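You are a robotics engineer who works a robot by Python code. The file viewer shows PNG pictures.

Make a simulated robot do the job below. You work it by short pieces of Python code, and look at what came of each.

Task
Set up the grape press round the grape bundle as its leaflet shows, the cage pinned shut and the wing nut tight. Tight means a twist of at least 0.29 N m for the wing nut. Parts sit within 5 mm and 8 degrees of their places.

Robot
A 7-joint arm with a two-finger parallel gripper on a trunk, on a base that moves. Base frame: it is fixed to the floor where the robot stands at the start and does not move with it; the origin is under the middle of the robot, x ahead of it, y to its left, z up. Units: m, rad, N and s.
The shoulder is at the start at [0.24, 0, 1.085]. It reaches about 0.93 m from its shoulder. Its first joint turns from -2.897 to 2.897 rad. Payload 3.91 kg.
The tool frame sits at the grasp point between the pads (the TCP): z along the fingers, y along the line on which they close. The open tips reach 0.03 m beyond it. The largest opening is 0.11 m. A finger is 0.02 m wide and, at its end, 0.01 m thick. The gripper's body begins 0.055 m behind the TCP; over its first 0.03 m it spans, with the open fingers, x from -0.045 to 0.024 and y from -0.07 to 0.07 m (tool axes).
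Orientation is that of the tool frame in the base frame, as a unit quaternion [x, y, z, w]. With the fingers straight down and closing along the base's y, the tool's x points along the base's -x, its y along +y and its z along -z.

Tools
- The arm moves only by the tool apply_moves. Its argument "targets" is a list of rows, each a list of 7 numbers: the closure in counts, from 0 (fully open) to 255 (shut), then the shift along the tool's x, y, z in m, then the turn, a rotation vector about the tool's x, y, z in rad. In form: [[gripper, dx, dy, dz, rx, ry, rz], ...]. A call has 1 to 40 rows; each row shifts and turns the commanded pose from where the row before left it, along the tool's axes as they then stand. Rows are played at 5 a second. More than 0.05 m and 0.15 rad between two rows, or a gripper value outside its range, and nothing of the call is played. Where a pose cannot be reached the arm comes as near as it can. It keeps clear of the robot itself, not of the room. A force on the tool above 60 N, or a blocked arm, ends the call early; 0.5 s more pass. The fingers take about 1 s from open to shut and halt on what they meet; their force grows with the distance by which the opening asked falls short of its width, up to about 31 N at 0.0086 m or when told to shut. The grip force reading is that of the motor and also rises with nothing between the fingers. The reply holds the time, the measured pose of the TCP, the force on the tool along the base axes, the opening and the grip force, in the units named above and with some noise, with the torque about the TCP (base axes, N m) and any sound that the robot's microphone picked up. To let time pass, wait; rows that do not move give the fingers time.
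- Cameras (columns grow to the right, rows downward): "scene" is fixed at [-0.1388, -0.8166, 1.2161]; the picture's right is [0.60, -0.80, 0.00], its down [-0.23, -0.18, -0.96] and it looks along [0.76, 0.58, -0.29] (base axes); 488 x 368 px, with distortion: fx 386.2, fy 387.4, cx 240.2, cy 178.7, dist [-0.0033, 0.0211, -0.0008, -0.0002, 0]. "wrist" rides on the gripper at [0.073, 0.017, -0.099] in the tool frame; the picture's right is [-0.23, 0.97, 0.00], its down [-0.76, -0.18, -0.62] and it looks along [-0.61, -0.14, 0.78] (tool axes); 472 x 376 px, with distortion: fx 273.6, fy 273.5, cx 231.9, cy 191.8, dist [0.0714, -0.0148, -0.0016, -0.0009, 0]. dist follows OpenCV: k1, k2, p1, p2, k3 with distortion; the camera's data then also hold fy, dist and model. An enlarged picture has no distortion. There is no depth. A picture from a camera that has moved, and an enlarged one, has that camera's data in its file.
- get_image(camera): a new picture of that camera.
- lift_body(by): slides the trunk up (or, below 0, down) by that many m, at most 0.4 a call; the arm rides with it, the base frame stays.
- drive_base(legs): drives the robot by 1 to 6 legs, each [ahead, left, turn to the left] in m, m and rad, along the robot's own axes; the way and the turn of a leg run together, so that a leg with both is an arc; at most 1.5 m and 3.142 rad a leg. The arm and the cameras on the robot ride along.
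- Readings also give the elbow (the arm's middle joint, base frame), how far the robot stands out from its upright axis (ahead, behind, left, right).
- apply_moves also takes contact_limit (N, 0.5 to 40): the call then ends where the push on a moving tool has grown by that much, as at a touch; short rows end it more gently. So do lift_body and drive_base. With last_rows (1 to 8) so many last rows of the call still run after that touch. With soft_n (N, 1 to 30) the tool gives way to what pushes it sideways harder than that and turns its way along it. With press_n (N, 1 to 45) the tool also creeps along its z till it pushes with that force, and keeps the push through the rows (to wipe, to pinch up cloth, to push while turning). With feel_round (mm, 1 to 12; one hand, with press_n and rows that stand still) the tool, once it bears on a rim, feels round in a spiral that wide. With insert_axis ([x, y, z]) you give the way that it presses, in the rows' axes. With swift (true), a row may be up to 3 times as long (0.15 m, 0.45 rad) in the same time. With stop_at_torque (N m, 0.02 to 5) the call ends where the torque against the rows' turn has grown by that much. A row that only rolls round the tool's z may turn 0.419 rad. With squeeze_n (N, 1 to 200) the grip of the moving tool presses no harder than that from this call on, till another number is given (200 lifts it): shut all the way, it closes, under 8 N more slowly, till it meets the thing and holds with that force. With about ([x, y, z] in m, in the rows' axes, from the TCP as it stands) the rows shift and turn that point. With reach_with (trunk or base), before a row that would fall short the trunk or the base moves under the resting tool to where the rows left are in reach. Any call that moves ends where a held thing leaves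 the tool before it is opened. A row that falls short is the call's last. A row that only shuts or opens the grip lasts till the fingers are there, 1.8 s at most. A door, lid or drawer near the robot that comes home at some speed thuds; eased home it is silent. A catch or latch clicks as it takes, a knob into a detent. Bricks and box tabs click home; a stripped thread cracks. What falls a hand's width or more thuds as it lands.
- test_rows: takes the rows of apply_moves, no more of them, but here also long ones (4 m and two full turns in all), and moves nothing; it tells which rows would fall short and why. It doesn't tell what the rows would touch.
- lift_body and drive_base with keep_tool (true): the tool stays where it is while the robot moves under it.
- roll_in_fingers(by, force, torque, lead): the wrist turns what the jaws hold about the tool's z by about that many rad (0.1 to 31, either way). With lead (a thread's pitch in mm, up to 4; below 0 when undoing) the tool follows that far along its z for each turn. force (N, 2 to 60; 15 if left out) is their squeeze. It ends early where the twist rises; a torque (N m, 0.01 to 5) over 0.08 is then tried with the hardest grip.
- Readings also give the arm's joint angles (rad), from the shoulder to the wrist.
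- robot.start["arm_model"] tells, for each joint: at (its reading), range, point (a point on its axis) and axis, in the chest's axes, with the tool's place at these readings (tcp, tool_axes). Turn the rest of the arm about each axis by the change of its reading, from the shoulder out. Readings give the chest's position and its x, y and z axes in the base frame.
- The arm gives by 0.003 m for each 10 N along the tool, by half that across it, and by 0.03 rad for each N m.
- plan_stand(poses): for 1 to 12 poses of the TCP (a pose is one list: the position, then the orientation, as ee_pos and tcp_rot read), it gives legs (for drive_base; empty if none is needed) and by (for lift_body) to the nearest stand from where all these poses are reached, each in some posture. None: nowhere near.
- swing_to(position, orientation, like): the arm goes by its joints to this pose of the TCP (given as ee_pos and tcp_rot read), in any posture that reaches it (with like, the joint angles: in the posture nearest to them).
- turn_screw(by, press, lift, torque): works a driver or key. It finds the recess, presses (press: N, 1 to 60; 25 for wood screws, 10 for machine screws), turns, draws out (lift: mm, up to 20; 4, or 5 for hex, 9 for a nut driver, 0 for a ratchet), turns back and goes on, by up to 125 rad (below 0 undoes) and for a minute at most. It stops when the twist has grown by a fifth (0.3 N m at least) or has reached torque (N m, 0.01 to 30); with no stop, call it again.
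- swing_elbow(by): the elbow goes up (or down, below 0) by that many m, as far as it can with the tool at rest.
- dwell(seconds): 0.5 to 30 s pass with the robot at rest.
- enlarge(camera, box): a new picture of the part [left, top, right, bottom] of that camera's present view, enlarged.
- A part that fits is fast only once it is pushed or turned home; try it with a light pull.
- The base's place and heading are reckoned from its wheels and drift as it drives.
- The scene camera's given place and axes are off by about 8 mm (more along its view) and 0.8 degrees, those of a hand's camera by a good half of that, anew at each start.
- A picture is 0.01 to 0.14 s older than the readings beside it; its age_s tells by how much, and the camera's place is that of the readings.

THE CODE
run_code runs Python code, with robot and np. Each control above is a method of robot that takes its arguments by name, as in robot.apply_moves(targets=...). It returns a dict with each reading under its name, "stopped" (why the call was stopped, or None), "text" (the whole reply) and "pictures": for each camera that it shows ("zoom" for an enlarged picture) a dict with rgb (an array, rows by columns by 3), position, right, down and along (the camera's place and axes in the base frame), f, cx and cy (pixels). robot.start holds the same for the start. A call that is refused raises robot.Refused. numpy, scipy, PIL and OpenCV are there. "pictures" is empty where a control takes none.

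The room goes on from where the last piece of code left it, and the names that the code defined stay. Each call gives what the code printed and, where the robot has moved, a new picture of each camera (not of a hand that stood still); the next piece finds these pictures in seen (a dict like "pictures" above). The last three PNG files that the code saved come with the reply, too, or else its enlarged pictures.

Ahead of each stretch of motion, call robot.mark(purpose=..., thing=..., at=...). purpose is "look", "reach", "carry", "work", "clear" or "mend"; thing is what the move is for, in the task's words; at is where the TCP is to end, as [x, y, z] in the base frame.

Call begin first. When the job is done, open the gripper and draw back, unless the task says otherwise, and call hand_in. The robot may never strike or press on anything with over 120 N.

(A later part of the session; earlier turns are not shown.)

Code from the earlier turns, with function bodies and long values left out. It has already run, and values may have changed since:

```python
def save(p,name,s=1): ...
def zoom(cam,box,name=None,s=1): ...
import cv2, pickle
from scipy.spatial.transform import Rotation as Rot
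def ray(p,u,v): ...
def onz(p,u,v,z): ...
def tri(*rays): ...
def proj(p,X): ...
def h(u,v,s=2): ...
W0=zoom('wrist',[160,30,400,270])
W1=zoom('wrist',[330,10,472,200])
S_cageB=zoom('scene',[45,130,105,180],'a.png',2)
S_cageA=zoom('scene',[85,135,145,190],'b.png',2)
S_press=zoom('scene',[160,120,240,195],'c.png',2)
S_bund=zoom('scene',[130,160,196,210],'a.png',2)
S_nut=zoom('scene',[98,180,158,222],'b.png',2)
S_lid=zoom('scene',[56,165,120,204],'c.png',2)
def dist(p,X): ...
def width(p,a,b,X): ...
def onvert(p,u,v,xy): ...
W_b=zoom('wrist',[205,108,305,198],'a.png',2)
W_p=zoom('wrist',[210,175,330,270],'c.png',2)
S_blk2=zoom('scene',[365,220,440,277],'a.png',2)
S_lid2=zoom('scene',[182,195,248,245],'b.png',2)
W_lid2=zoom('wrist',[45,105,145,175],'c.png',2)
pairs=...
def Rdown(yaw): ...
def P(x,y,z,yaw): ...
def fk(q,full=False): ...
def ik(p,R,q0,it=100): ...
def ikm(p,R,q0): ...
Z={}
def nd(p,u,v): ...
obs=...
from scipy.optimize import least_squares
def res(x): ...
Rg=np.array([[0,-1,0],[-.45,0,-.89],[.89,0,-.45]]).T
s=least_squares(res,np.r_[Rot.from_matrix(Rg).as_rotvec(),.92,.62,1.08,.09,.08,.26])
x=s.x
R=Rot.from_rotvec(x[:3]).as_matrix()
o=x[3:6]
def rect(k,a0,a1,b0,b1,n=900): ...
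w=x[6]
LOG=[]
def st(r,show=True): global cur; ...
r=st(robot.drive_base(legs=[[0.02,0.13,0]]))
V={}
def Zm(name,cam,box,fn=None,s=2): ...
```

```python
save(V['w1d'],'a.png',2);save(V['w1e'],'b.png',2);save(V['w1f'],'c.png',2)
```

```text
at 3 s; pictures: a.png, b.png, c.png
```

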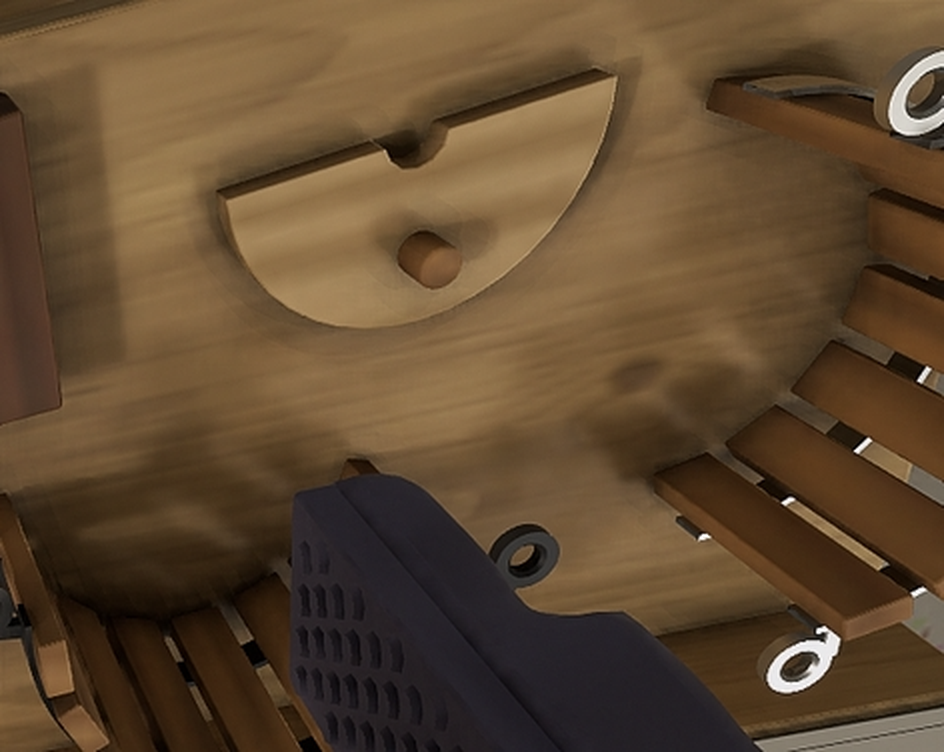

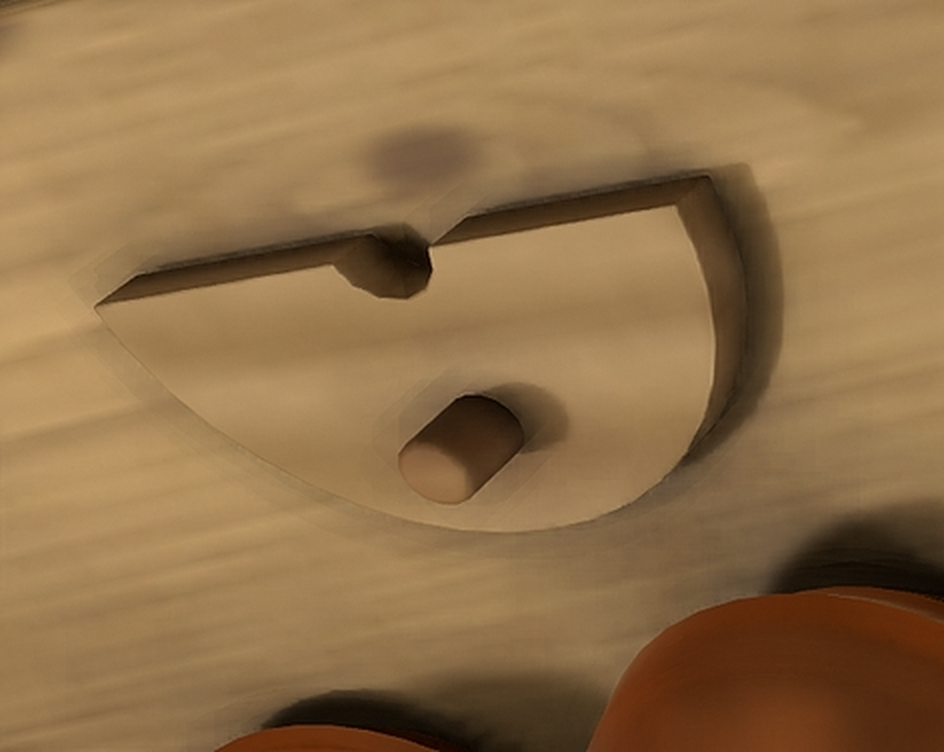

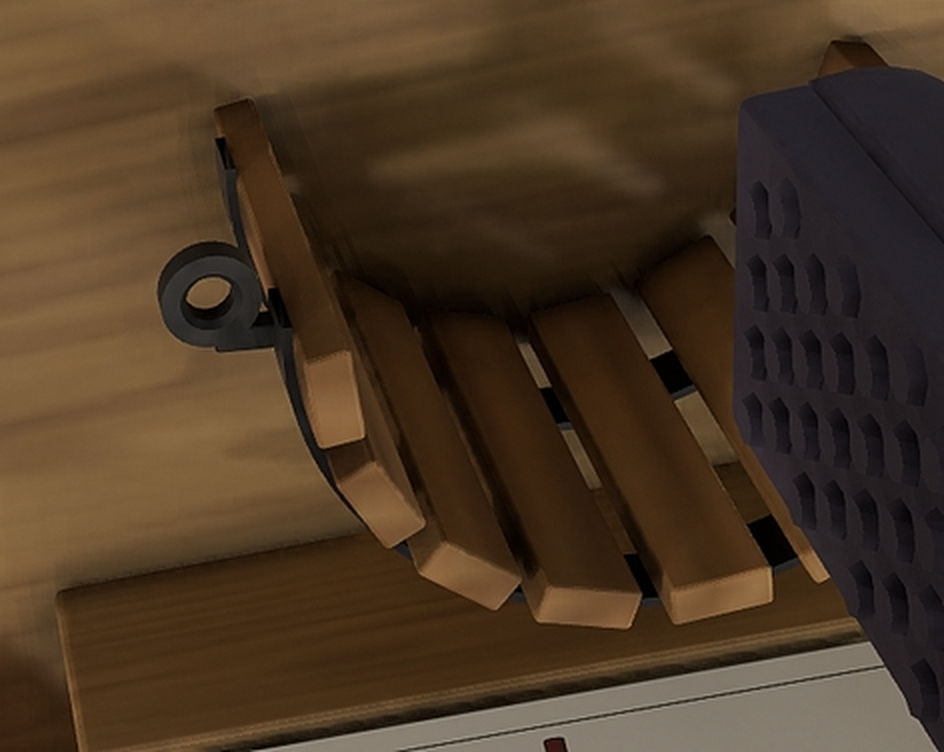

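```python
from scipy.spatial.transform import Slerp
def RD(yaw): return Rdown(np.radians(yaw))
cmd=[np.array(cur['ee_pos'],float),Rot.from_quat(cur['tcp_rot'])]; grip=0
def g_of(w): return float(np.clip(255*(1-w/0.11),0,255))
def plan(wps,v=0.04,w=0.13,rad=0.04,ease=True,start=None,g0=None):
    # wps: list of (pos, yaw_deg or Rot, grip or None); rounded corners, eased speed
    p0,R0_=start or cmd
    Ps=[np.array(p0,float)];Rs=[R0_];Gs=[grip if g0 is None else g0]
    for wp in wps:
        Ps.append(np.array(wp[0],float));Rs.append(wp[1] if isinstance(wp[1],Rot) else RD(wp[1]));Gs.append(Gs[-1] if len(wp)<3 or wp[2] is None else wp[2])
    n=len(Ps);Ps=np.array(Ps)
    cost=[max(np.linalg.norm(Ps[i+1]-Ps[i])/v,(Rs[i+1]*Rs[i].inv()).magnitude()/w,1e-6) for i in range(n-1)]
    S=np.r_[0,np.cumsum(cost)];sl=Slerp(S,Rot.concatenate(Rs))
    def lin(s): return np.array([np.interp(s,S,Ps[:,k]) for k in range(3)])
    def pos(s):
        for i in range(1,n-1):
            La=np.linalg.norm(Ps[i]-Ps[i-1]);Lb=np.linalg.norm(Ps[i+1]-Ps[i])
            if min(La,Lb)<1e-6: continue
            d=min(rad,La*.5,Lb*.5);a=S[i]-d/La*cost[i-1];b=S[i]+d/Lb*cost[i]
            if a<s<b:
                t=.5*(s-a)/(S[i]-a) if s<S[i] else .5+.5*(s-S[i])/(b-S[i])
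                return (1-t)**2*lin(a)+2*t*(1-t)*Ps[i]+t*t*lin(b)
        return lin(s)
    T=S[-1]
    if ease and T>1.2:
        N=max(3,int(np.ceil(T+1.4)))
        while True:
            sp=np.minimum(1,np.minimum((np.arange(N)+1)/2.2,(N-np.arange(N))/2.6))
            if sp.sum()>=T:break
            N+=1
        ss=np.cumsum(sp)/sp.sum()*T
    else:
        N=max(1,int(np.ceil(T-1e-6)));ss=np.arange(1,N+1)/N*T
    rows=[];p,R=Ps[0],Rs[0]
    for s in ss:
        s=min(s,T);pn=pos(s);Rn=sl(s)
        rows.append([int(round(np.interp(s,S,Gs)))]+[float(a) for a in R.inv().apply(pn-p)]+[float(a) for a in (R.inv()*Rn).as_rotvec()])
        p,R=pn,Rn
    return rows,p,R,Gs[-1]
def sync():
    cmd[0]=np.array(cur['ee_pos'],float);cmd[1]=Rot.from_quat(cur['tcp_rot'])
def go(wps,v=0.04,w=0.13,rad=0.04,ease=True,hold=0,test=True,**kw):
    global grip
    rows,p,R,g=plan(wps,v,w,rad,ease)
    rows+=[[int(round(g)),0,0,0,0,0,0]]*hold
    assert len(rows)<=40,len(rows)
    if test:
        t=robot.test_rows(targets=rows)['text']
        if 'short' in t and 'no row' not in t.lower() and 'none' not in t.lower():
            print('TEST:',t); 
            if test!='warn': return None
    r=st(robot.apply_moves(targets=rows,**kw));grip=g
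    if r['stopped']: sync(); print(r['text'].split('\n')[0:1],r['text'].split('\n')[-3:])
    else:
        cmd[0],cmd[1]=p,R
        print('   err mm',np.round((np.array(r['ee_pos'])-p)*1000,1),'rot deg',np.round(np.degrees((Rot.from_quat(r['tcp_rot'])*R.inv()).as_rotvec()),2),'q',r['joint angles'],'elbow',r['elbow'])
    for k in r:
        if 'sound' in k or 'hear' in k or 'mean' in k: print('  ',k,r[k])
    return r
rows,p,R,g=plan([((0.61,0.125,1.03),0)])
print(len(rows));print(robot.test_rows(targets=rows)['text'])
```

```text
9
every row is in reach
at 3 s; pictures: scene, wrist
```

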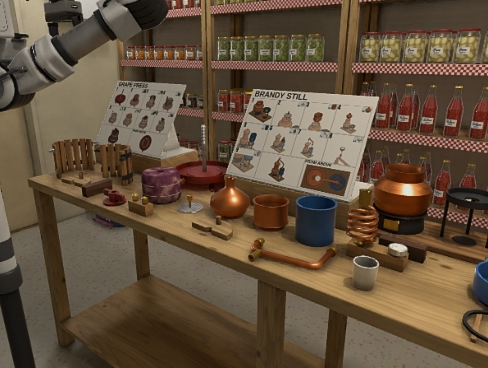

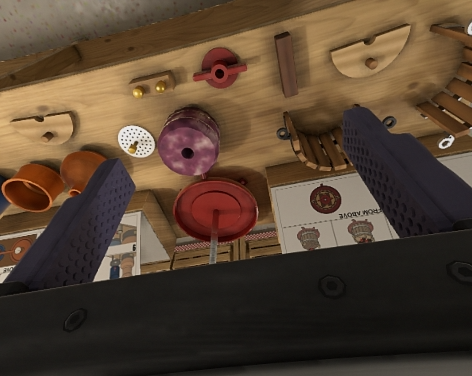

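```python
def go(wps,v=0.04,w=0.13,rad=0.04,ease=True,hold=0,test=True,**kw):
    global grip
    rows,p,R,g=plan(wps,v,w,rad,ease)
    rows+=[[int(round(g)),0,0,0,0,0,0]]*hold
    assert len(rows)<=40,len(rows)
    if test:
        t=robot.test_rows(targets=rows)['text']
        if 'every row is in reach' not in t:
            print('TEST:',t); 
            if test!='warn': raise RuntimeError('short')
    r=st(robot.apply_moves(targets=rows,**kw));grip=g
    if r['stopped']: sync(); print(r['text'])
    else:
        cmd[0],cmd[1]=p,R
        print('   err mm',np.round((np.array(r['ee_pos'])-p)*1000,1),'rot deg',np.round(np.degrees((Rot.from_quat(r['tcp_rot'])*R.inv()).as_rotvec()),2),'q',r['joint angles'],'elbow',r['elbow'])
    for k in r:
        if k not in robot.start and k!='pictures': print('  ',k,r[k])
    return r
r=go([((0.605,0.125,1.02),0)])
Zm('w2a','wrist',[130,20,330,180],'a.png');Zm('w2b','wrist',[150,160,340,280],'b.png');Zm('w2c','wrist',[330,60,472,260],'c.png')
```

```text
t 5.4 p [0.6038, 0.1248, 1.0196] ypr [-0.11  0.    0.  ] F [0.7, 0.2, 0.3] T [-0.01, -0.01, 0.0] w 0.11 g 0.0 stop None
   err mm [-1.2 -0.2 -0.4] rot deg [ 0.    0.   -0.11] q [1.189, 1.677, -1.375, 2.318, -1.358, 1.641, -1.995] elbow [0.4247, -0.1861, 1.1923]
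   joints allow a turn about the tool's z of [3.316, -1.047]
at 5 s; pictures: scene, wrist, a.png, b.png, c.png
```

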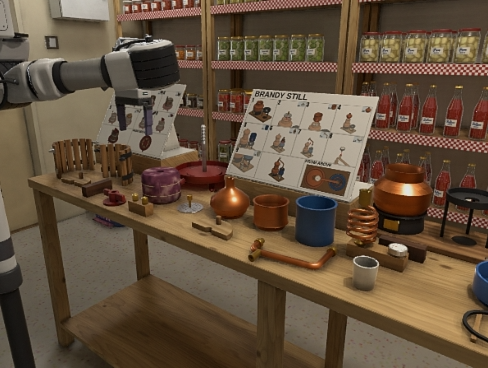

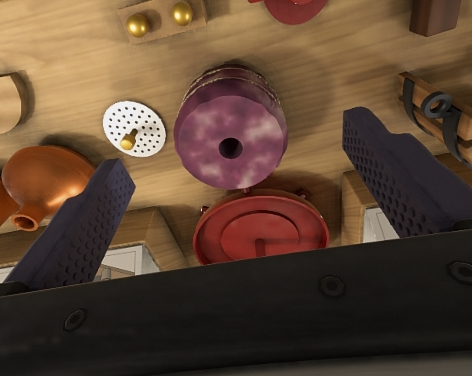

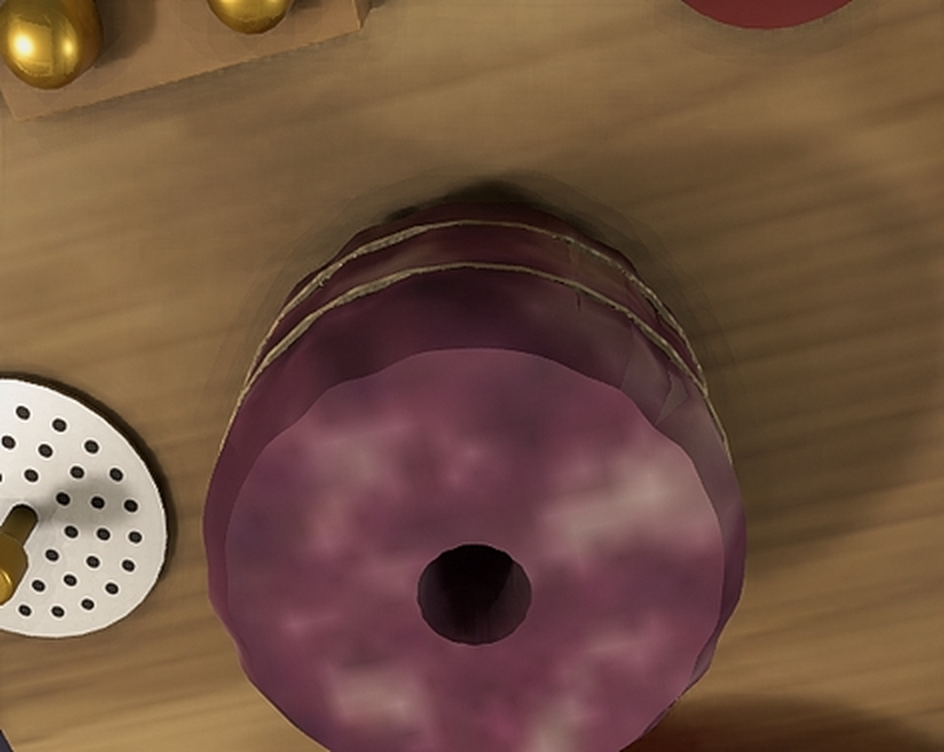

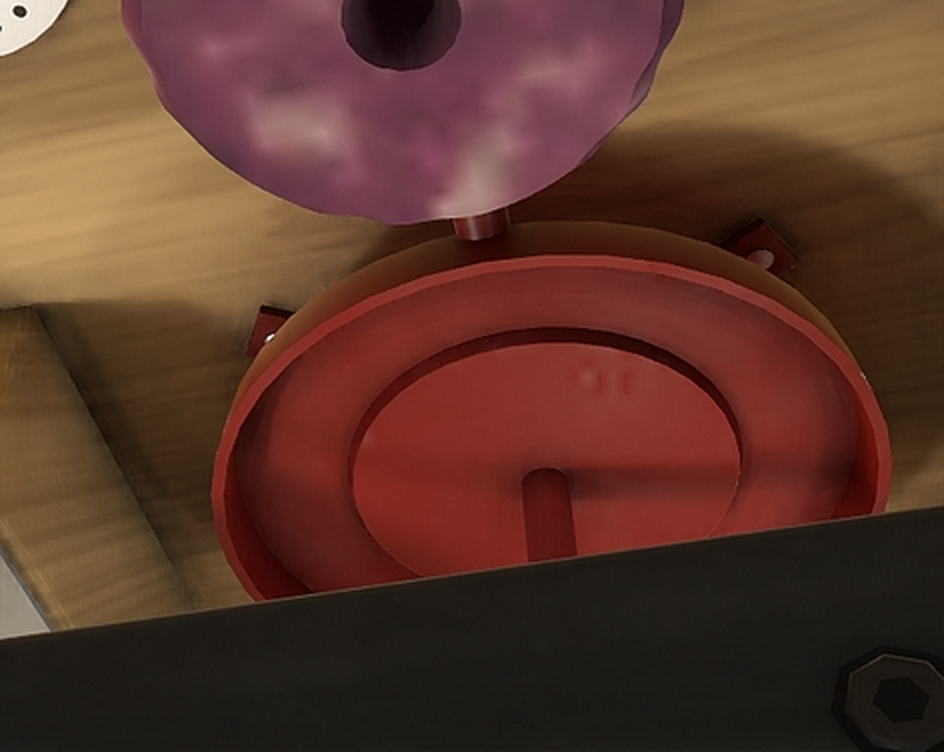

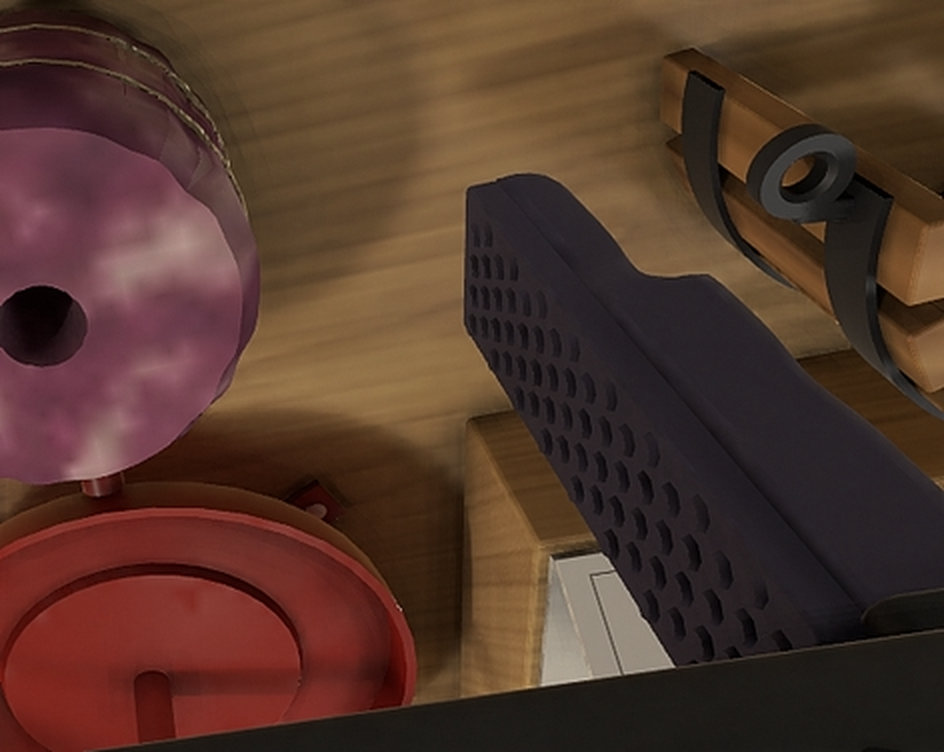

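```python
Zm('s2a','scene',[100,85,175,142],'a.png');Zm('w2d','wrist',[60,130,160,230],'b.png');Zm('w2e','wrist',[315,90,415,190],'c.png')
Zm('w2f','wrist',[95,0,215,170]);
```

```text
at 5 s; pictures: a.png, b.png, c.png
```

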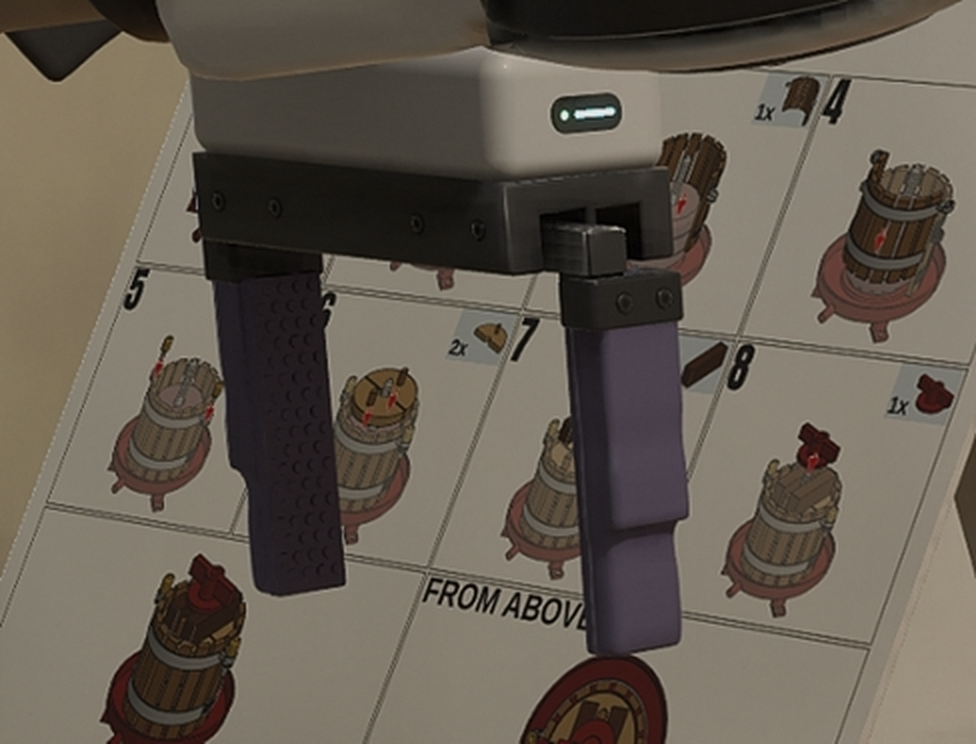

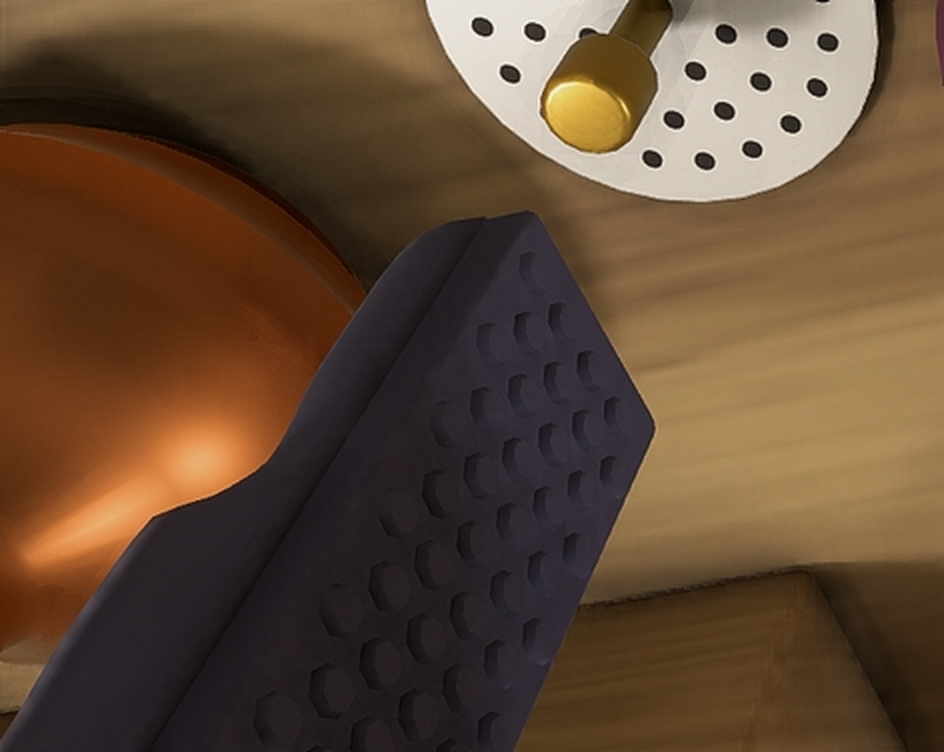

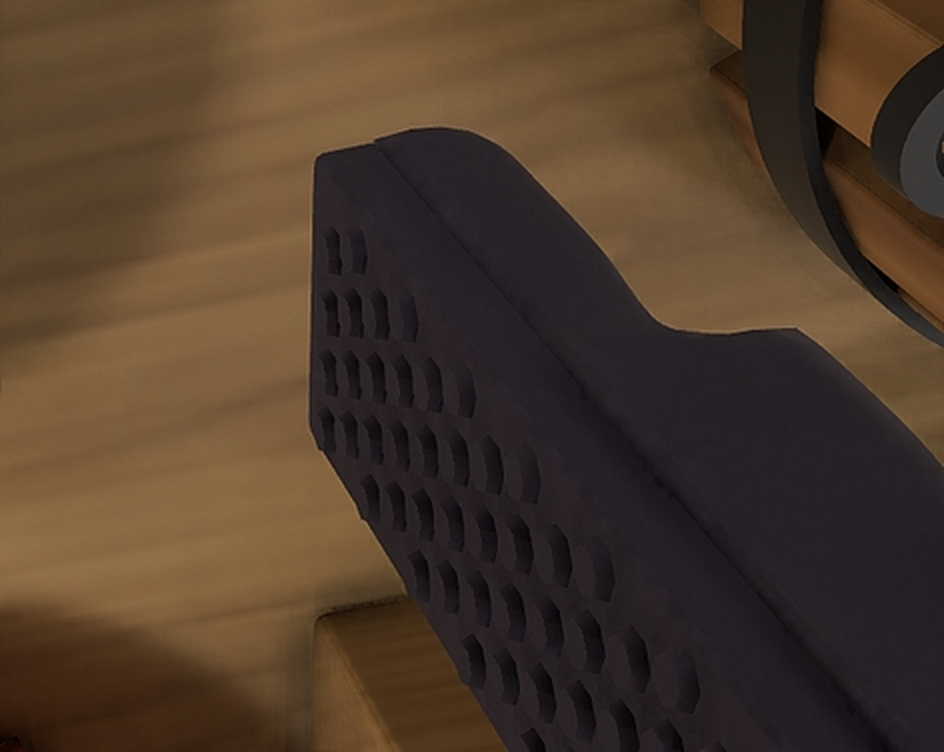

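```python
OBS={}
def ob(pt,**kw):
    OBS.setdefault(pt,{}).update(kw)
ob('bhole',S_bund=(450,171),W_b=(469,482),w1a=(515,704),w2a=(474,594))
ob('nut',S_nut=(254,223),W1=(246,260),w1a=(719,206))
for i,(a,b,c) in enumerate(zip([p[0] for p in pairs],[p[1] for p in pairs],[(678,206),(430,246),(335,263),(95,307),(709,175),(466,215),(372,232),(138,273)])): ob('l2_%d'%i,S_lid2=a,W_lid2=b,w1e=c)
for i,(a,b) in enumerate(zip([(82,275),(215,312),(274,326),(416,366),(86,331),(219,370),(278,386)],[(865,73),(671,132),(603,158),(422,213),(842,65),(659,123),(590,145)])): ob('l1_%d'%i,S_lid=a,w1b=b)
ob('l1_3',W1=(743,173));ob('l1_2',W1=(893,133));ob('l1_7',W1=(729,164),w1b=(411,204))
ob('r0',S_nut=(485,367),w1a=(395,216),W0=(345,150));ob('r1',S_nut=(764,461),w1a=(149,277),W0=(202,185));ob('r2',S_nut=(892,413),w2a=(17,120));ob('r3',w1a=(428,314),w2a=(360,28))
ob('r4',S_nut=(499,532),w1a=(413,185),W0=(343,134));ob('r5',S_nut=(777,633),w1a=(178,243),W0=(208,168))
ob('boxL',W0=(620,462),w1c=(844,18),w1f=(57,594),w2e=(316,617));ob('boxR',W0=(213,535),w1c=(68,168),w2d=(810,568),w2b=(33,307))
ob('Ar',S_cageA=(582,314),w1f=(209,298),w2c=(808,178));ob('Al',S_cageA=(238,196),w1b=(765,621))
ob('B0',S_cageB=(139,298),w1d=(932,95));ob('B1',S_cageB=(797,169),w1d=(800,667))
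ob('screw',W_p=(695,156),w1c=(692,124),w2b=(762,258))
ob('footL',W_p=(696,113),w1c=(689,90),w2b=(760,218));ob('footR',W_p=(149,208),w2b=(261,305),S_press=(596,712))
ob('Aend',S_cageA=(583,688),w1f=(251,98),w2c=(692,48))
TOBS=[('w2d',(533,210),(1,-1),.11),('w2d',(657,427),(-1,-1),.11),('w2e',(315,156),(1,1),.11),('w2e',(310,428),(-1,1),.11),('s2a',(273,596),(1,1),.11),('s2a',(346,586),(-1,1),.11),('s2a',(588,648),(1,-1),.11)]
def Rc(p):
    M=np.array([p['right'],p['down'],p['along']]).T; return Rot.from_matrix(M).as_matrix()
def stkey(p): return tuple(np.round(p['position'],3))
CAL=dict(w=np.zeros(6),s=np.zeros(6),st={},f=np.array([.01,.055,.03]))
def campose(p,cal=None,usest=True):
    cal=cal or CAL
    R=p.get('_R'); 
    if R is None: R=Rc(p); p['_R']=R
    t=np.array(p['position']); d=cal['w'] if p['cam']=='wrist' else cal['s']
    t=t+R@d[:3];R=R@cv2.Rodrigues(d[3:])[0]
    if p['cam']=='wrist' and usest:
        e=cal['st'].get(stkey(p))
        if e is not None: t=t+e[:3];R=cv2.Rodrigues(e[3:])[0]@R
    return t,R
def pj(p,X,cal=None,usest=True):
    t,R=campose(p,cal,usest);c=(np.atleast_2d(X)-t)@R
    return np.stack([p['cx']+p['f']*c[:,0]/c[:,2],p['cy']+p['f']*c[:,1]/c[:,2]],1)
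def cray(k,uv):
    p=V[k];t,R=campose(p);u,v=h(*uv);d=R@np.array([(u-p['cx'])/p['f'],(v-p['cy'])/p['f'],1]);return t,d/np.linalg.norm(d)
def cz(k,uv,z):
    o,d=cray(k,uv);return o+d*(z-o[2])/d[2]
def cv_(k,uv,xy):
    o,d=cray(k,uv); t=((np.array(xy[:2])-o[:2])@d[:2])/(d[:2]@d[:2]); return o+t*d
PTS={}
def BA(verbose=True):
    names=[n for n in OBS if len(OBS[n])>=2]
    keys=sorted({stkey(V[k]) for n in names for k in OBS[n] if V[k]['cam']=='wrist'})
    sig={k:np.array([.0004]*3+[.0008]*3) for k in keys}
    for k,p in V.items():
        if p.get('st')==0 and stkey(p) in sig: sig[stkey(p)]=np.array([.003,.003,.0005,.001,.001,.004])
        if p.get('loose') and stkey(p) in sig: sig[stkey(p)]=np.array([.006,.006,.0005,.001,.001,.01])
    x0=np.r_[CAL['w'],CAL['s'],CAL['f'],np.concatenate([CAL['st'].get(k,np.zeros(6)) for k in keys]),np.concatenate([PTS[n] if n in PTS else tri(*[cray(k,uv) for k,uv in OBS[n].items()])[0] for n in names])]
    def un(x):
        cal=dict(w=x[:6],s=x[6:12],f=x[12:15],st={k:x[15+6*i:21+6*i] for i,k in enumerate(keys)})
        return cal,x[15+6*len(keys):].reshape(-1,3)
    byv={}
    for i,n in enumerate(names):
        for k,uv in OBS[n].items(): byv.setdefault(k,[]).append((i,h(*uv)))
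    byv={k:(np.array([a for a,b in l]),np.array([b for a,b in l])) for k,l in byv.items()}
    def res(x,rep=False):
        cal,X=un(x);out=[]
        for k,(idx,uv) in byv.items():
            e=pj(V[k],X[idx],cal)-uv;out.append(e.ravel()/0.9)
            if rep:
                for i,ee in zip(idx,e):
                    if np.abs(ee).max()>1.8: print('  big',k,names[i],np.round(2*ee,1))
        for k,uv,(sx,sy),wd in TOBS:
            p=V[k];Rt=Rot.from_quat(p['rot']);f=cal['f']
            Xt=p['tcp']+Rt.apply([sx*f[0],sy*(f[1]-.055+wd/2),f[2]])
            if p['cam']=='wrist':
                t,R=campose(p,cal,False);R0c=p['_R'];tl=R0c.T@(t-np.array(p['position']));Rl=R0c.T@R
                c=(np.array([sx*f[0],sy*(f[1]-.055+wd/2),f[2]])-CT-CR@tl)@(CR@Rl)
                e=np.array([p['cx']+p['f']*c[0]/c[2],p['cy']+p['f']*c[1]/c[2]])-h(*uv);out.append(e/2.5)
            else:
                e=pj(p,Xt,cal)[0]-h(*uv);out.append(e/1.5)
            if rep: print('  tool',k,np.round(2*e,1))
        out+=[cal['w']/([.004]*3+[.008]*3),cal['s']/([.007,.007,.012]+[.014]*3),(cal['f']-[.01,.055,.03])/[.001,.0005,.0005]]+[cal['st'][k]/sig[k] for k in keys]
        return np.concatenate(out)
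    s=least_squares(res,x0,loss='soft_l1',f_scale=2,x_scale=0.001)
    cal,X=un(s.x);CAL.update(cal);PTS.update({n:X[i].copy() for i,n in enumerate(names)})
    if verbose:
        r=res(s.x,True);print('rms',np.sqrt((r**2).mean()))
        C=np.sqrt(np.diag(np.linalg.inv(s.jac.T@s.jac)))
        print('w',cal['w'],C[:6]);print('s',cal['s'],C[6:12]);print('f',cal['f'])
        for k in keys: print(k,cal['st'][k])
# camera pose in tool frame as reported
def camtool(p):
    Rt=Rot.from_quat(p['rot']).as_matrix();return Rt.T@(p['position']-p['tcp']),Rt.T@Rc(p)
for k in ['w1a','w2a']: print(camtool(V[k]))
CT=np.array([0.0728,0.0170,-0.0989]);CR=Rot.from_matrix(np.array([camtool(V['w1a'])[1],camtool(V['w2a'])[1]])).mean().as_matrix()
CT=(camtool(V['w1a'])[0]+camtool(V['w2a'])[0])/2
BA()
for n,X in PTS.items(): print(n,X)
```

```text
(array([ 0.0723,  0.0167, -0.0988]), array([[-0.226 , -0.763 , -0.6056],
       [ 0.9741, -0.1768, -0.1407],
       [ 0.0003, -0.6218,  0.7832]]))
(array([ 0.0734,  0.015 , -0.0988]), array([[-0.228 , -0.7617, -0.6065],
       [ 0.9737, -0.1788, -0.1415],
       [-0.0007, -0.6228,  0.7824]]))
  tool w2d [1.4 1. ]
  tool w2d [1.7 1. ]
  tool w2e [-1.5 -4. ]
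  tool w2e [-0.4 -0.8]
  tool s2a [ 4.5 -2.7]
  tool s2a [-1.1 -4.1]
  tool s2a [0.1 3.7]
rms 0.46041262970063895
w [ 0.0036 -0.0027  0.0068 -0.0057 -0.0063 -0.001 ] [0.0005 0.0005 0.001  0.0026 0.0026 0.0025]
s [ 0.0033  0.0035  0.0052 -0.0086  0.0099 -0.007 ] [0.0034 0.0041 0.0041 0.0035 0.0029 0.0031]
f [0.0097 0.0557 0.0299]
(np.float64(0.396), np.float64(0.129), np.float64(1.28)) [-0.0008  0.0006  0.0004 -0.0001 -0.0001 -0.0015]
(np.float64(0.416), np.float64(0.26), np.float64(1.34)) [-0.     -0.0003 -0.0001 -0.0001  0.0002 -0.0009]
(np.float64(0.53), np.float64(0.14), np.float64(1.118)) [ 0.0002  0.0002  0.      0.     -0.0004  0.0007]
bhole [0.6767 0.1062 0.8534]
nut [0.561  0.2016 0.7946]
l2_0 [ 0.5744 -0.1276  0.7756]
l2_1 [ 0.5706 -0.1821  0.7757]
l2_2 [ 0.5694 -0.2032  0.7758]
l2_3 [ 0.566  -0.2574  0.7764]
l2_4 [ 0.5741 -0.1277  0.761 ]
l2_5 [ 0.5704 -0.1819  0.7615]
l2_6 [ 0.569  -0.2032  0.7616]
l2_7 [ 0.5658 -0.2575  0.7615]
l1_0 [0.5721 0.5371 0.7718]
l1_1 [0.5745 0.4813 0.7729]
l1_2 [0.5777 0.4616 0.7725]
l1_3 [0.5803 0.4064 0.7731]
l1_4 [0.5715 0.5369 0.7576]
l1_5 [0.575  0.4835 0.7577]
l1_6 [0.5772 0.4627 0.7573]
l1_7 [0.5807 0.4071 0.7587]
r0 [0.5424 0.1068 0.7921]
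r1 [0.5418 0.0274 0.793 ]
r2 [0.5711 0.0271 0.7932]
r3 [0.5715 0.1062 0.7939]
r4 [0.5424 0.1064 0.7592]
r5 [0.5418 0.027  0.7599]
boxL [0.8107 0.2513 0.759 ]
boxR [ 0.8097 -0.0574  0.7592]
Ar [0.6711 0.2959 0.8676]
Al [0.6954 0.4829 0.8664]
B0 [0.5695 0.5743 0.8737]
B1 [0.757  0.5789 0.8746]
screw [0.8409 0.1874 0.7642]
footL [0.8282 0.1892 0.7593]
footR [0.8251 0.0202 0.7617]
Aend [0.6786 0.3199 0.7586]
at 5 s; pictures: none, as the robot has not moved
```

```python
def axdist(k,uv,xy):
    o,d=cray(k,uv);n=np.array([-d[1],d[0]]);n/=np.linalg.norm(n);return (np.array(xy[:2])-o[:2])@n
B=PTS['bhole']
for k,uv in [('S_bund',(166,280)),('S_bund',(741,260)),('S_bund',(185,520)),('S_bund',(753,510)),('w2a',(204,510)),('w2a',(238,410)),('w2a',(735,470)),('w2a',(706,385)),('w1a',(327,640)),('w1a',(720,620))]: print(k,uv,round(axdist(k,uv,B),4),round(cv_(k,uv,B)[2],3))
for uv in [(226,560),(722,560),(470,349),(330,386),(620,388),(418,594),(531,594),(474,544),(474,645)]: print(uv,np.linalg.norm((cz('w2a',uv,B[2])-B)[:2]).round(4))
for uv in [(400,224),(230,175),(560,180)]: print(uv,np.linalg.norm((cz('w2b',uv,B[2])-B)[:2]).round(4))
def fitcirc(obs,x0):
    def res(x): return [np.linalg.norm((cz(k,uv,x[2])-x[:3])[:2])-x[3] for k,l in obs.items() for uv in l]
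    s=least_squares(res,x0);return s.x,np.round(s.fun*1000,1)
print('dais',fitcirc({'W_p':[(253,400),(673,385),(470,243),(300,300),(620,288),(330,505),(600,497),(420,538)],'w1c':[(345,315),(679,315),(500,189),(400,222),(620,220),(420,413),(610,411)],'w2b':[(353,480),(739,465),(550,342),(420,385),(680,378),(400,561)],'S_press':[(355,512),(708,505),(450,465),(600,463)]},[.88,.107,.81,.064]))
print('rim',fitcirc({'W_p':[(104,425),(833,390),(480,150),(200,575),(740,555)],'w1c':[(219,320),(797,320),(500,111),(330,482),(690,483)],'w2b':[(212,490),(891,465),(560,254)],'S_press':[(500,403),(500,562),(235,480)]},[.88,.107,.82,.11]))
for i in range(4):
    r=robot.get_image(camera='wrist');print(r.get('ee_pos'),r.get('tcp_rot'),r['pictures']['wrist']['position'],r.get('time_s'))
```

```text
S_bund (166, 280) -0.0618 0.833
S_bund (741, 260) 0.0623 0.83
S_bund (185, 520) -0.0614 0.777
S_bund (753, 510) 0.0628 0.771
w2a (204, 510) 0.0614 0.865
w2a (238, 410) 0.0622 0.815
w2a (735, 470) -0.0624 0.843
w2a (706, 385) -0.0625 0.794
w1a (327, 640) 0.0597 0.866
w1a (720, 620) -0.0625 0.786
(226, 560) 0.0556
(722, 560) 0.0554
(470, 349) 0.0555
(330, 386) 0.0561
(620, 388) 0.0561
(418, 594) 0.0127
(531, 594) 0.0127
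(474, 544) 0.0127
(474, 645) 0.0132
(400, 224) 0.0564
(230, 175) 0.0581
(560, 180) 0.0568
dais (array([0.8855, 0.1051, 0.8068, 0.0641]), array([ 0.1, -0.3,  0.9,  2.4, -0.6, -2.9,  0.1, -0.1, -0.3,  1. ,  0.3, -1.8,  1.3,  0.6, -0.7,  0.5, -0.8,  0.5, -1.5, -1.6,  0.1, -0.5,  2.3,  1.2, -0.2]))
rim (array([0.8852, 0.1049, 0.8184, 0.1084]), array([ 0.8,  0.7,  0.5, -3.2,  0.5,  1. ,  1.6, -0.3,  2.3, -0.9,  1.1,  0.7,  0.2, -1.6, -2. , -1.5]))
None None [0.5304 0.1399 1.1184] None
None None [0.5304 0.1399 1.1184] None
None None [0.5304 0.1399 1.1184] None
None None [0.5304 0.1399 1.1184] None
at 5 s; pictures: none, as the robot has not moved
```

```python
robot.mark(purpose='reach',thing='grape bundle',at=[0.715,0.106,0.842])
r=go([((0.721,0.1062,0.96),0),((0.721,0.1062,0.90),0)],rad=0.05)
Zm('w3a','wrist',[60,0,400,260],'a.png');Zm('s3a','scene',[125,135,215,205],'b.png');Zm('w3b','wrist',[150,0,290,110],'c.png')
```

```text
t 7.2 p [0.7204, 0.1059, 0.8995] ypr [-0.11 -0.11  0.  ] F [0.4, -0.6, 0.2] T [0.0, 0.01, 0.0] w 0.11 g 0.1 stop None
   err mm [-0.6 -0.3 -0.5] rot deg [ 0.   -0.11 -0.11] q [1.025, 1.539, -1.662, 1.948, -1.634, 1.497, -2.217] elbow [0.4774, -0.1571, 1.1333]
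   joints allow a turn about the tool's z of [5.236, -0.698]
at 7 s; pictures: scene, wrist, a.png, b.png, c.png
```

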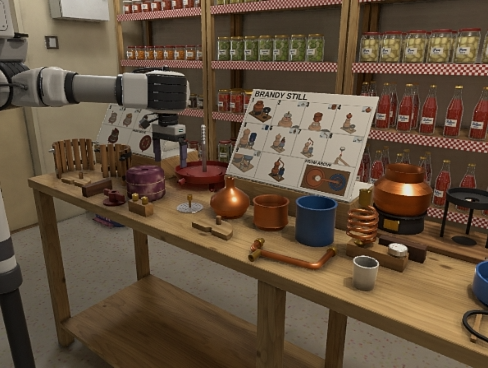

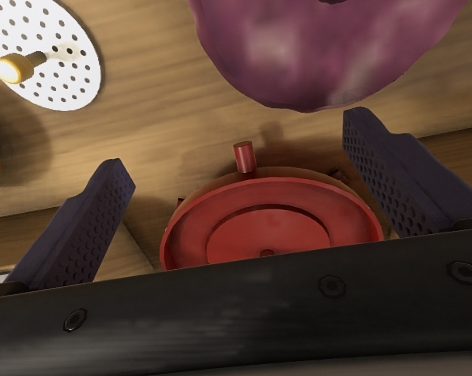

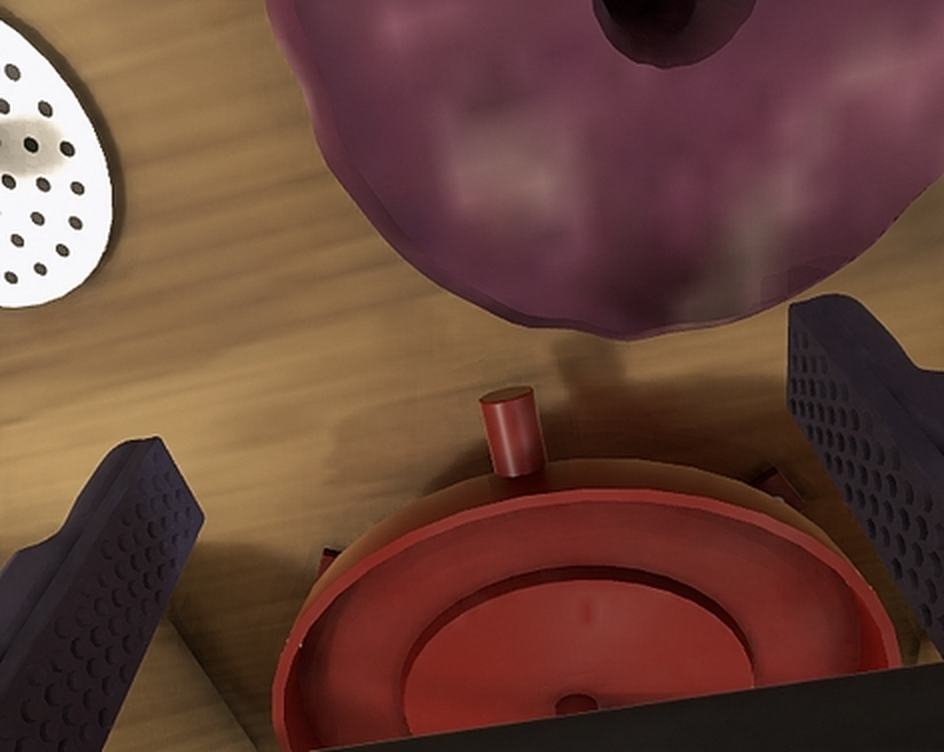

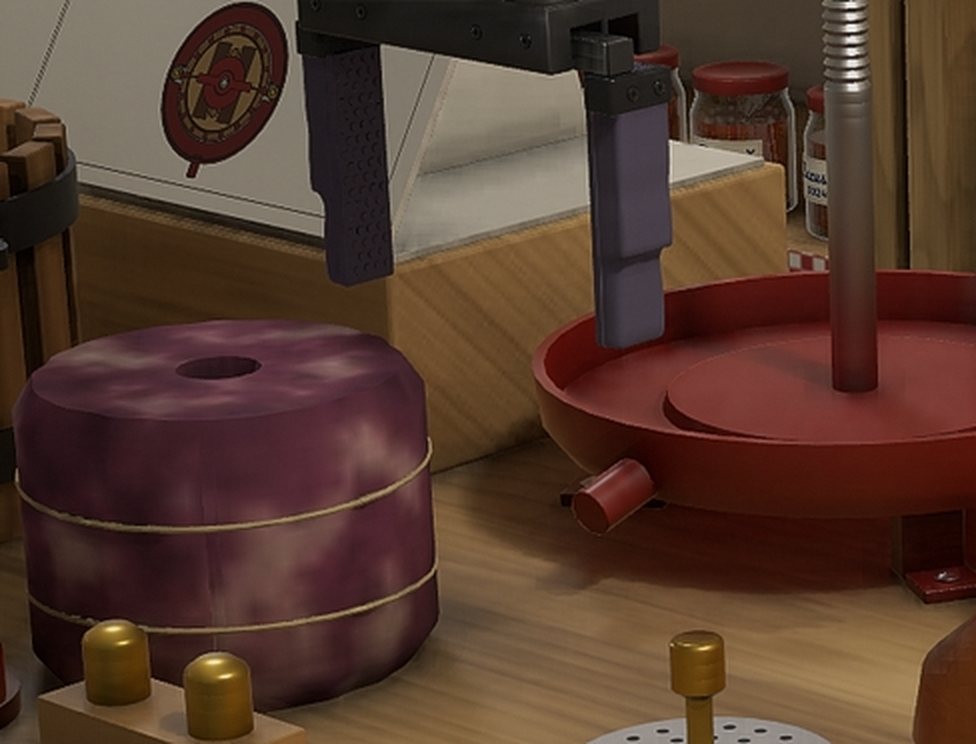

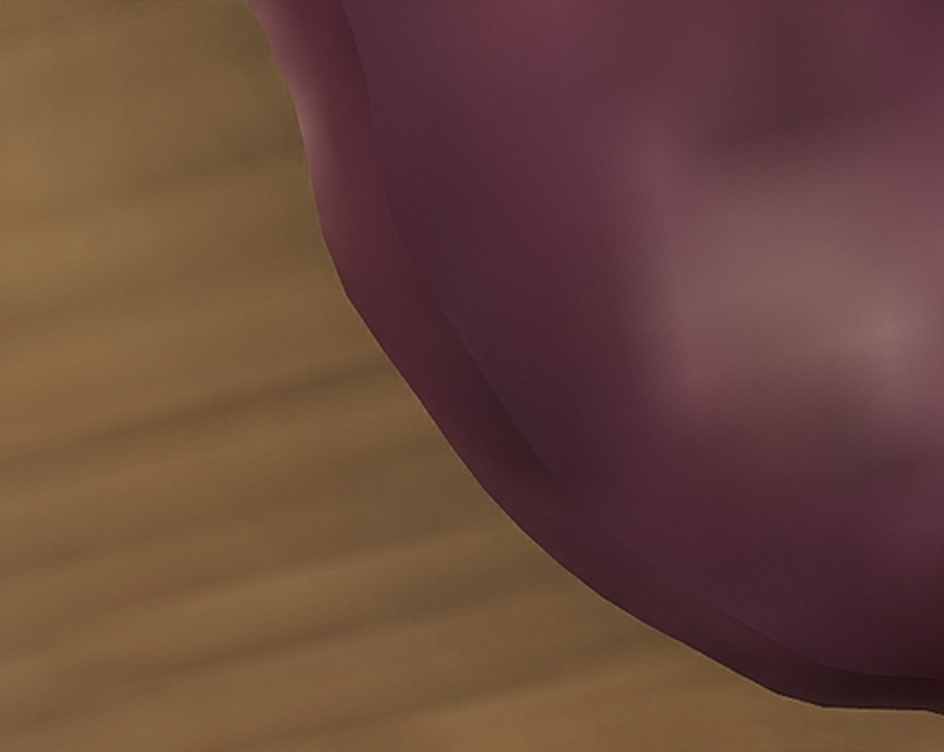

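```python
print(cur['text'])
print(cz('s3a',(218,367),B[2]))
for uv in [(594,0),(610,40),(665,68),(720,52),(755,5)]: print(cz('w3a',uv,B[2]))
a=robot.start['pictures']['scene']['rgb'].astype(float);b=robot.get_image(camera='scene')['pictures']['scene']['rgb'].astype(float)
d=np.abs(a-b).max(2);save(np.clip(d*3,0,255).astype(np.uint8),'a.png',2)
Zm('s3b','scene',[112,155,182,212],'b.png');Zm('w3c','wrist',[230,0,430,120],'c.png')
```

```text
time_s: 7.2
ee_pos: [0.7204, 0.1059, 0.8995]
tcp_rot: [0.001, 1.0, 0.0, 0.001]
wrist_force: [0.4, -0.6, 0.2]
wrist_torque: [0.0, 0.01, 0.0]
gripper_width: 0.11
grasp_force: 0.1
joint angles: [1.025, 1.539, -1.662, 1.948, -1.634, 1.497, -2.217]
elbow: [0.4774, -0.1571, 1.1333]
joints allow a turn about the tool's z of: [5.236, -0.698]
trunk travel left (down, up): [-0.661, 0.021]
robot x, y, heading: [0.0229, 0.1322, -0.001]
stands out: [0.751, 0.34, 0.34, 0.356]
chest position: [0.1605, 0.1306, 1.1466]
chest axes: [[1.0, -0.0015, 0.0], [0.0015, 1.0, 0.0], [0.0, 0.0, 1.0]]
[0.6593 0.1626 0.8534]
[0.665  0.1398 0.8534]
[0.6705 0.1414 0.8534]
[0.676  0.1491 0.8534]
[0.6759 0.1573 0.8534]
[0.671  0.1625 0.8534]
at 7 s; pictures: a.png, b.png, c.png
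```

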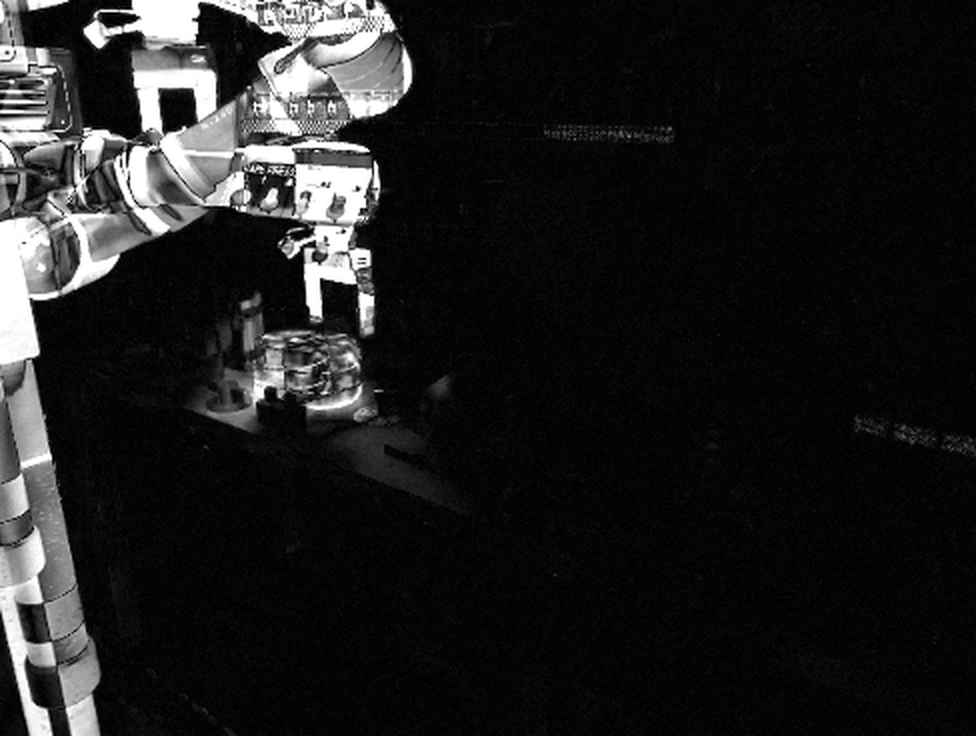

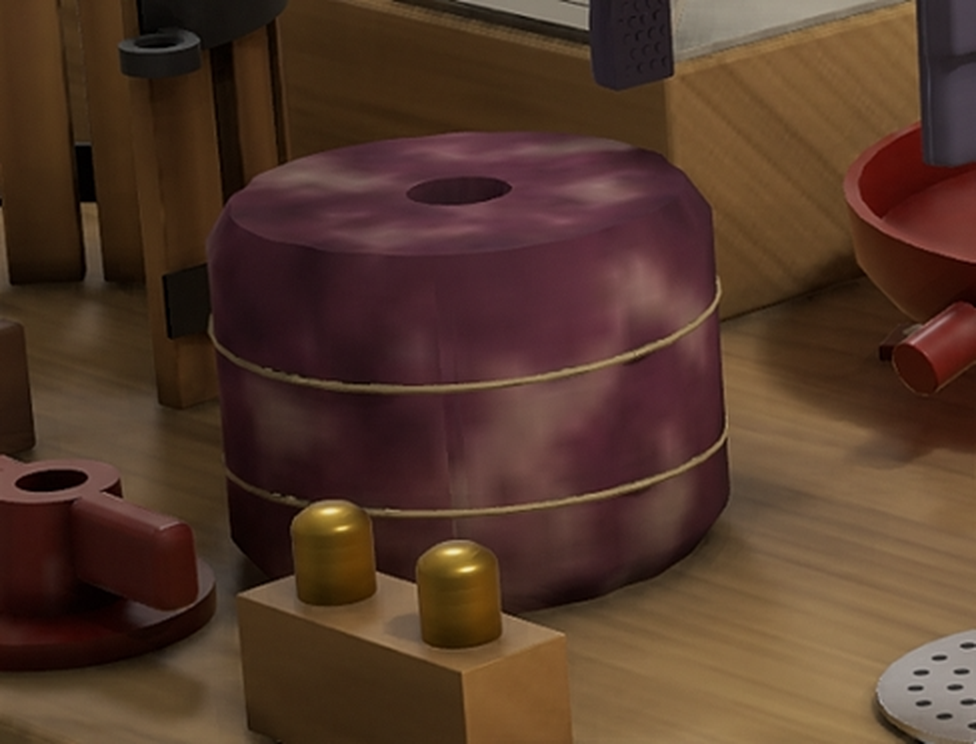

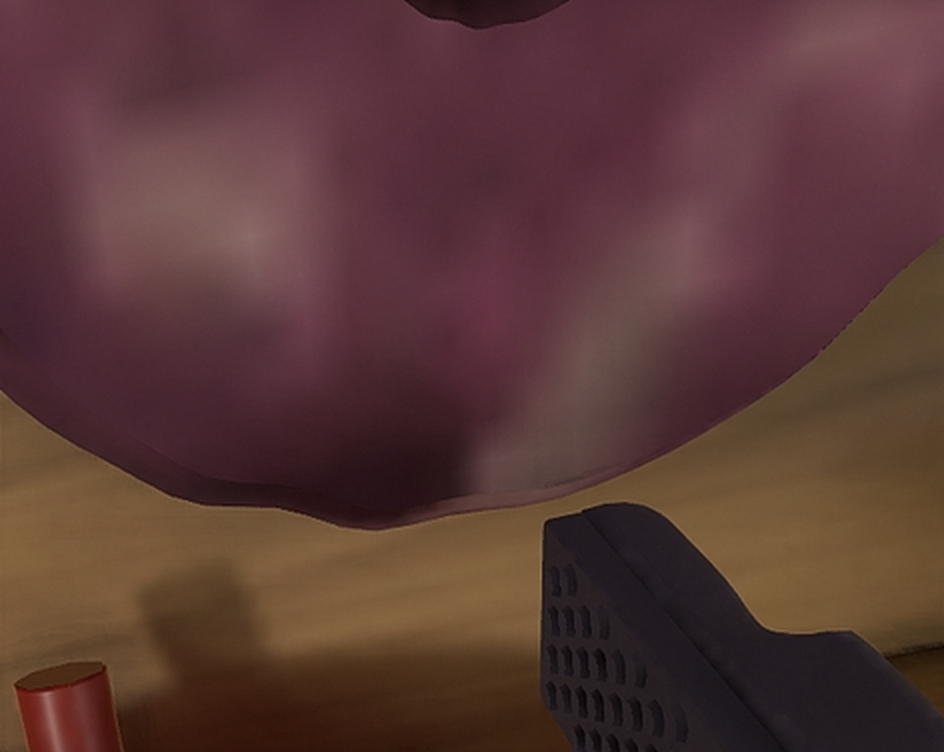

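```python
print(V['s3b']['age_s'],V['w3c']['age_s'],cz('s3b',(459,190),B[2]))
r=st(robot.dwell(seconds=0.6))
Zm('s3c','scene',[112,155,182,212],'a.png');Zm('w3d','wrist',[140,0,472,264],'b.png')
print(V['s3c']['age_s'],V['w3d']['age_s'])
```

```text
0.051 0.043 [0.659  0.1619 0.8534]
t 8.0 p [0.7201, 0.1059, 0.8994] ypr [-0.11 -0.11  0.  ] F [0.0, 1.0, -0.3] T [0.0, -0.04, 0.02] w 0.11 g 0.0 stop None
0.049 0.042
at 8 s; pictures: scene, wrist, a.png, b.png
```

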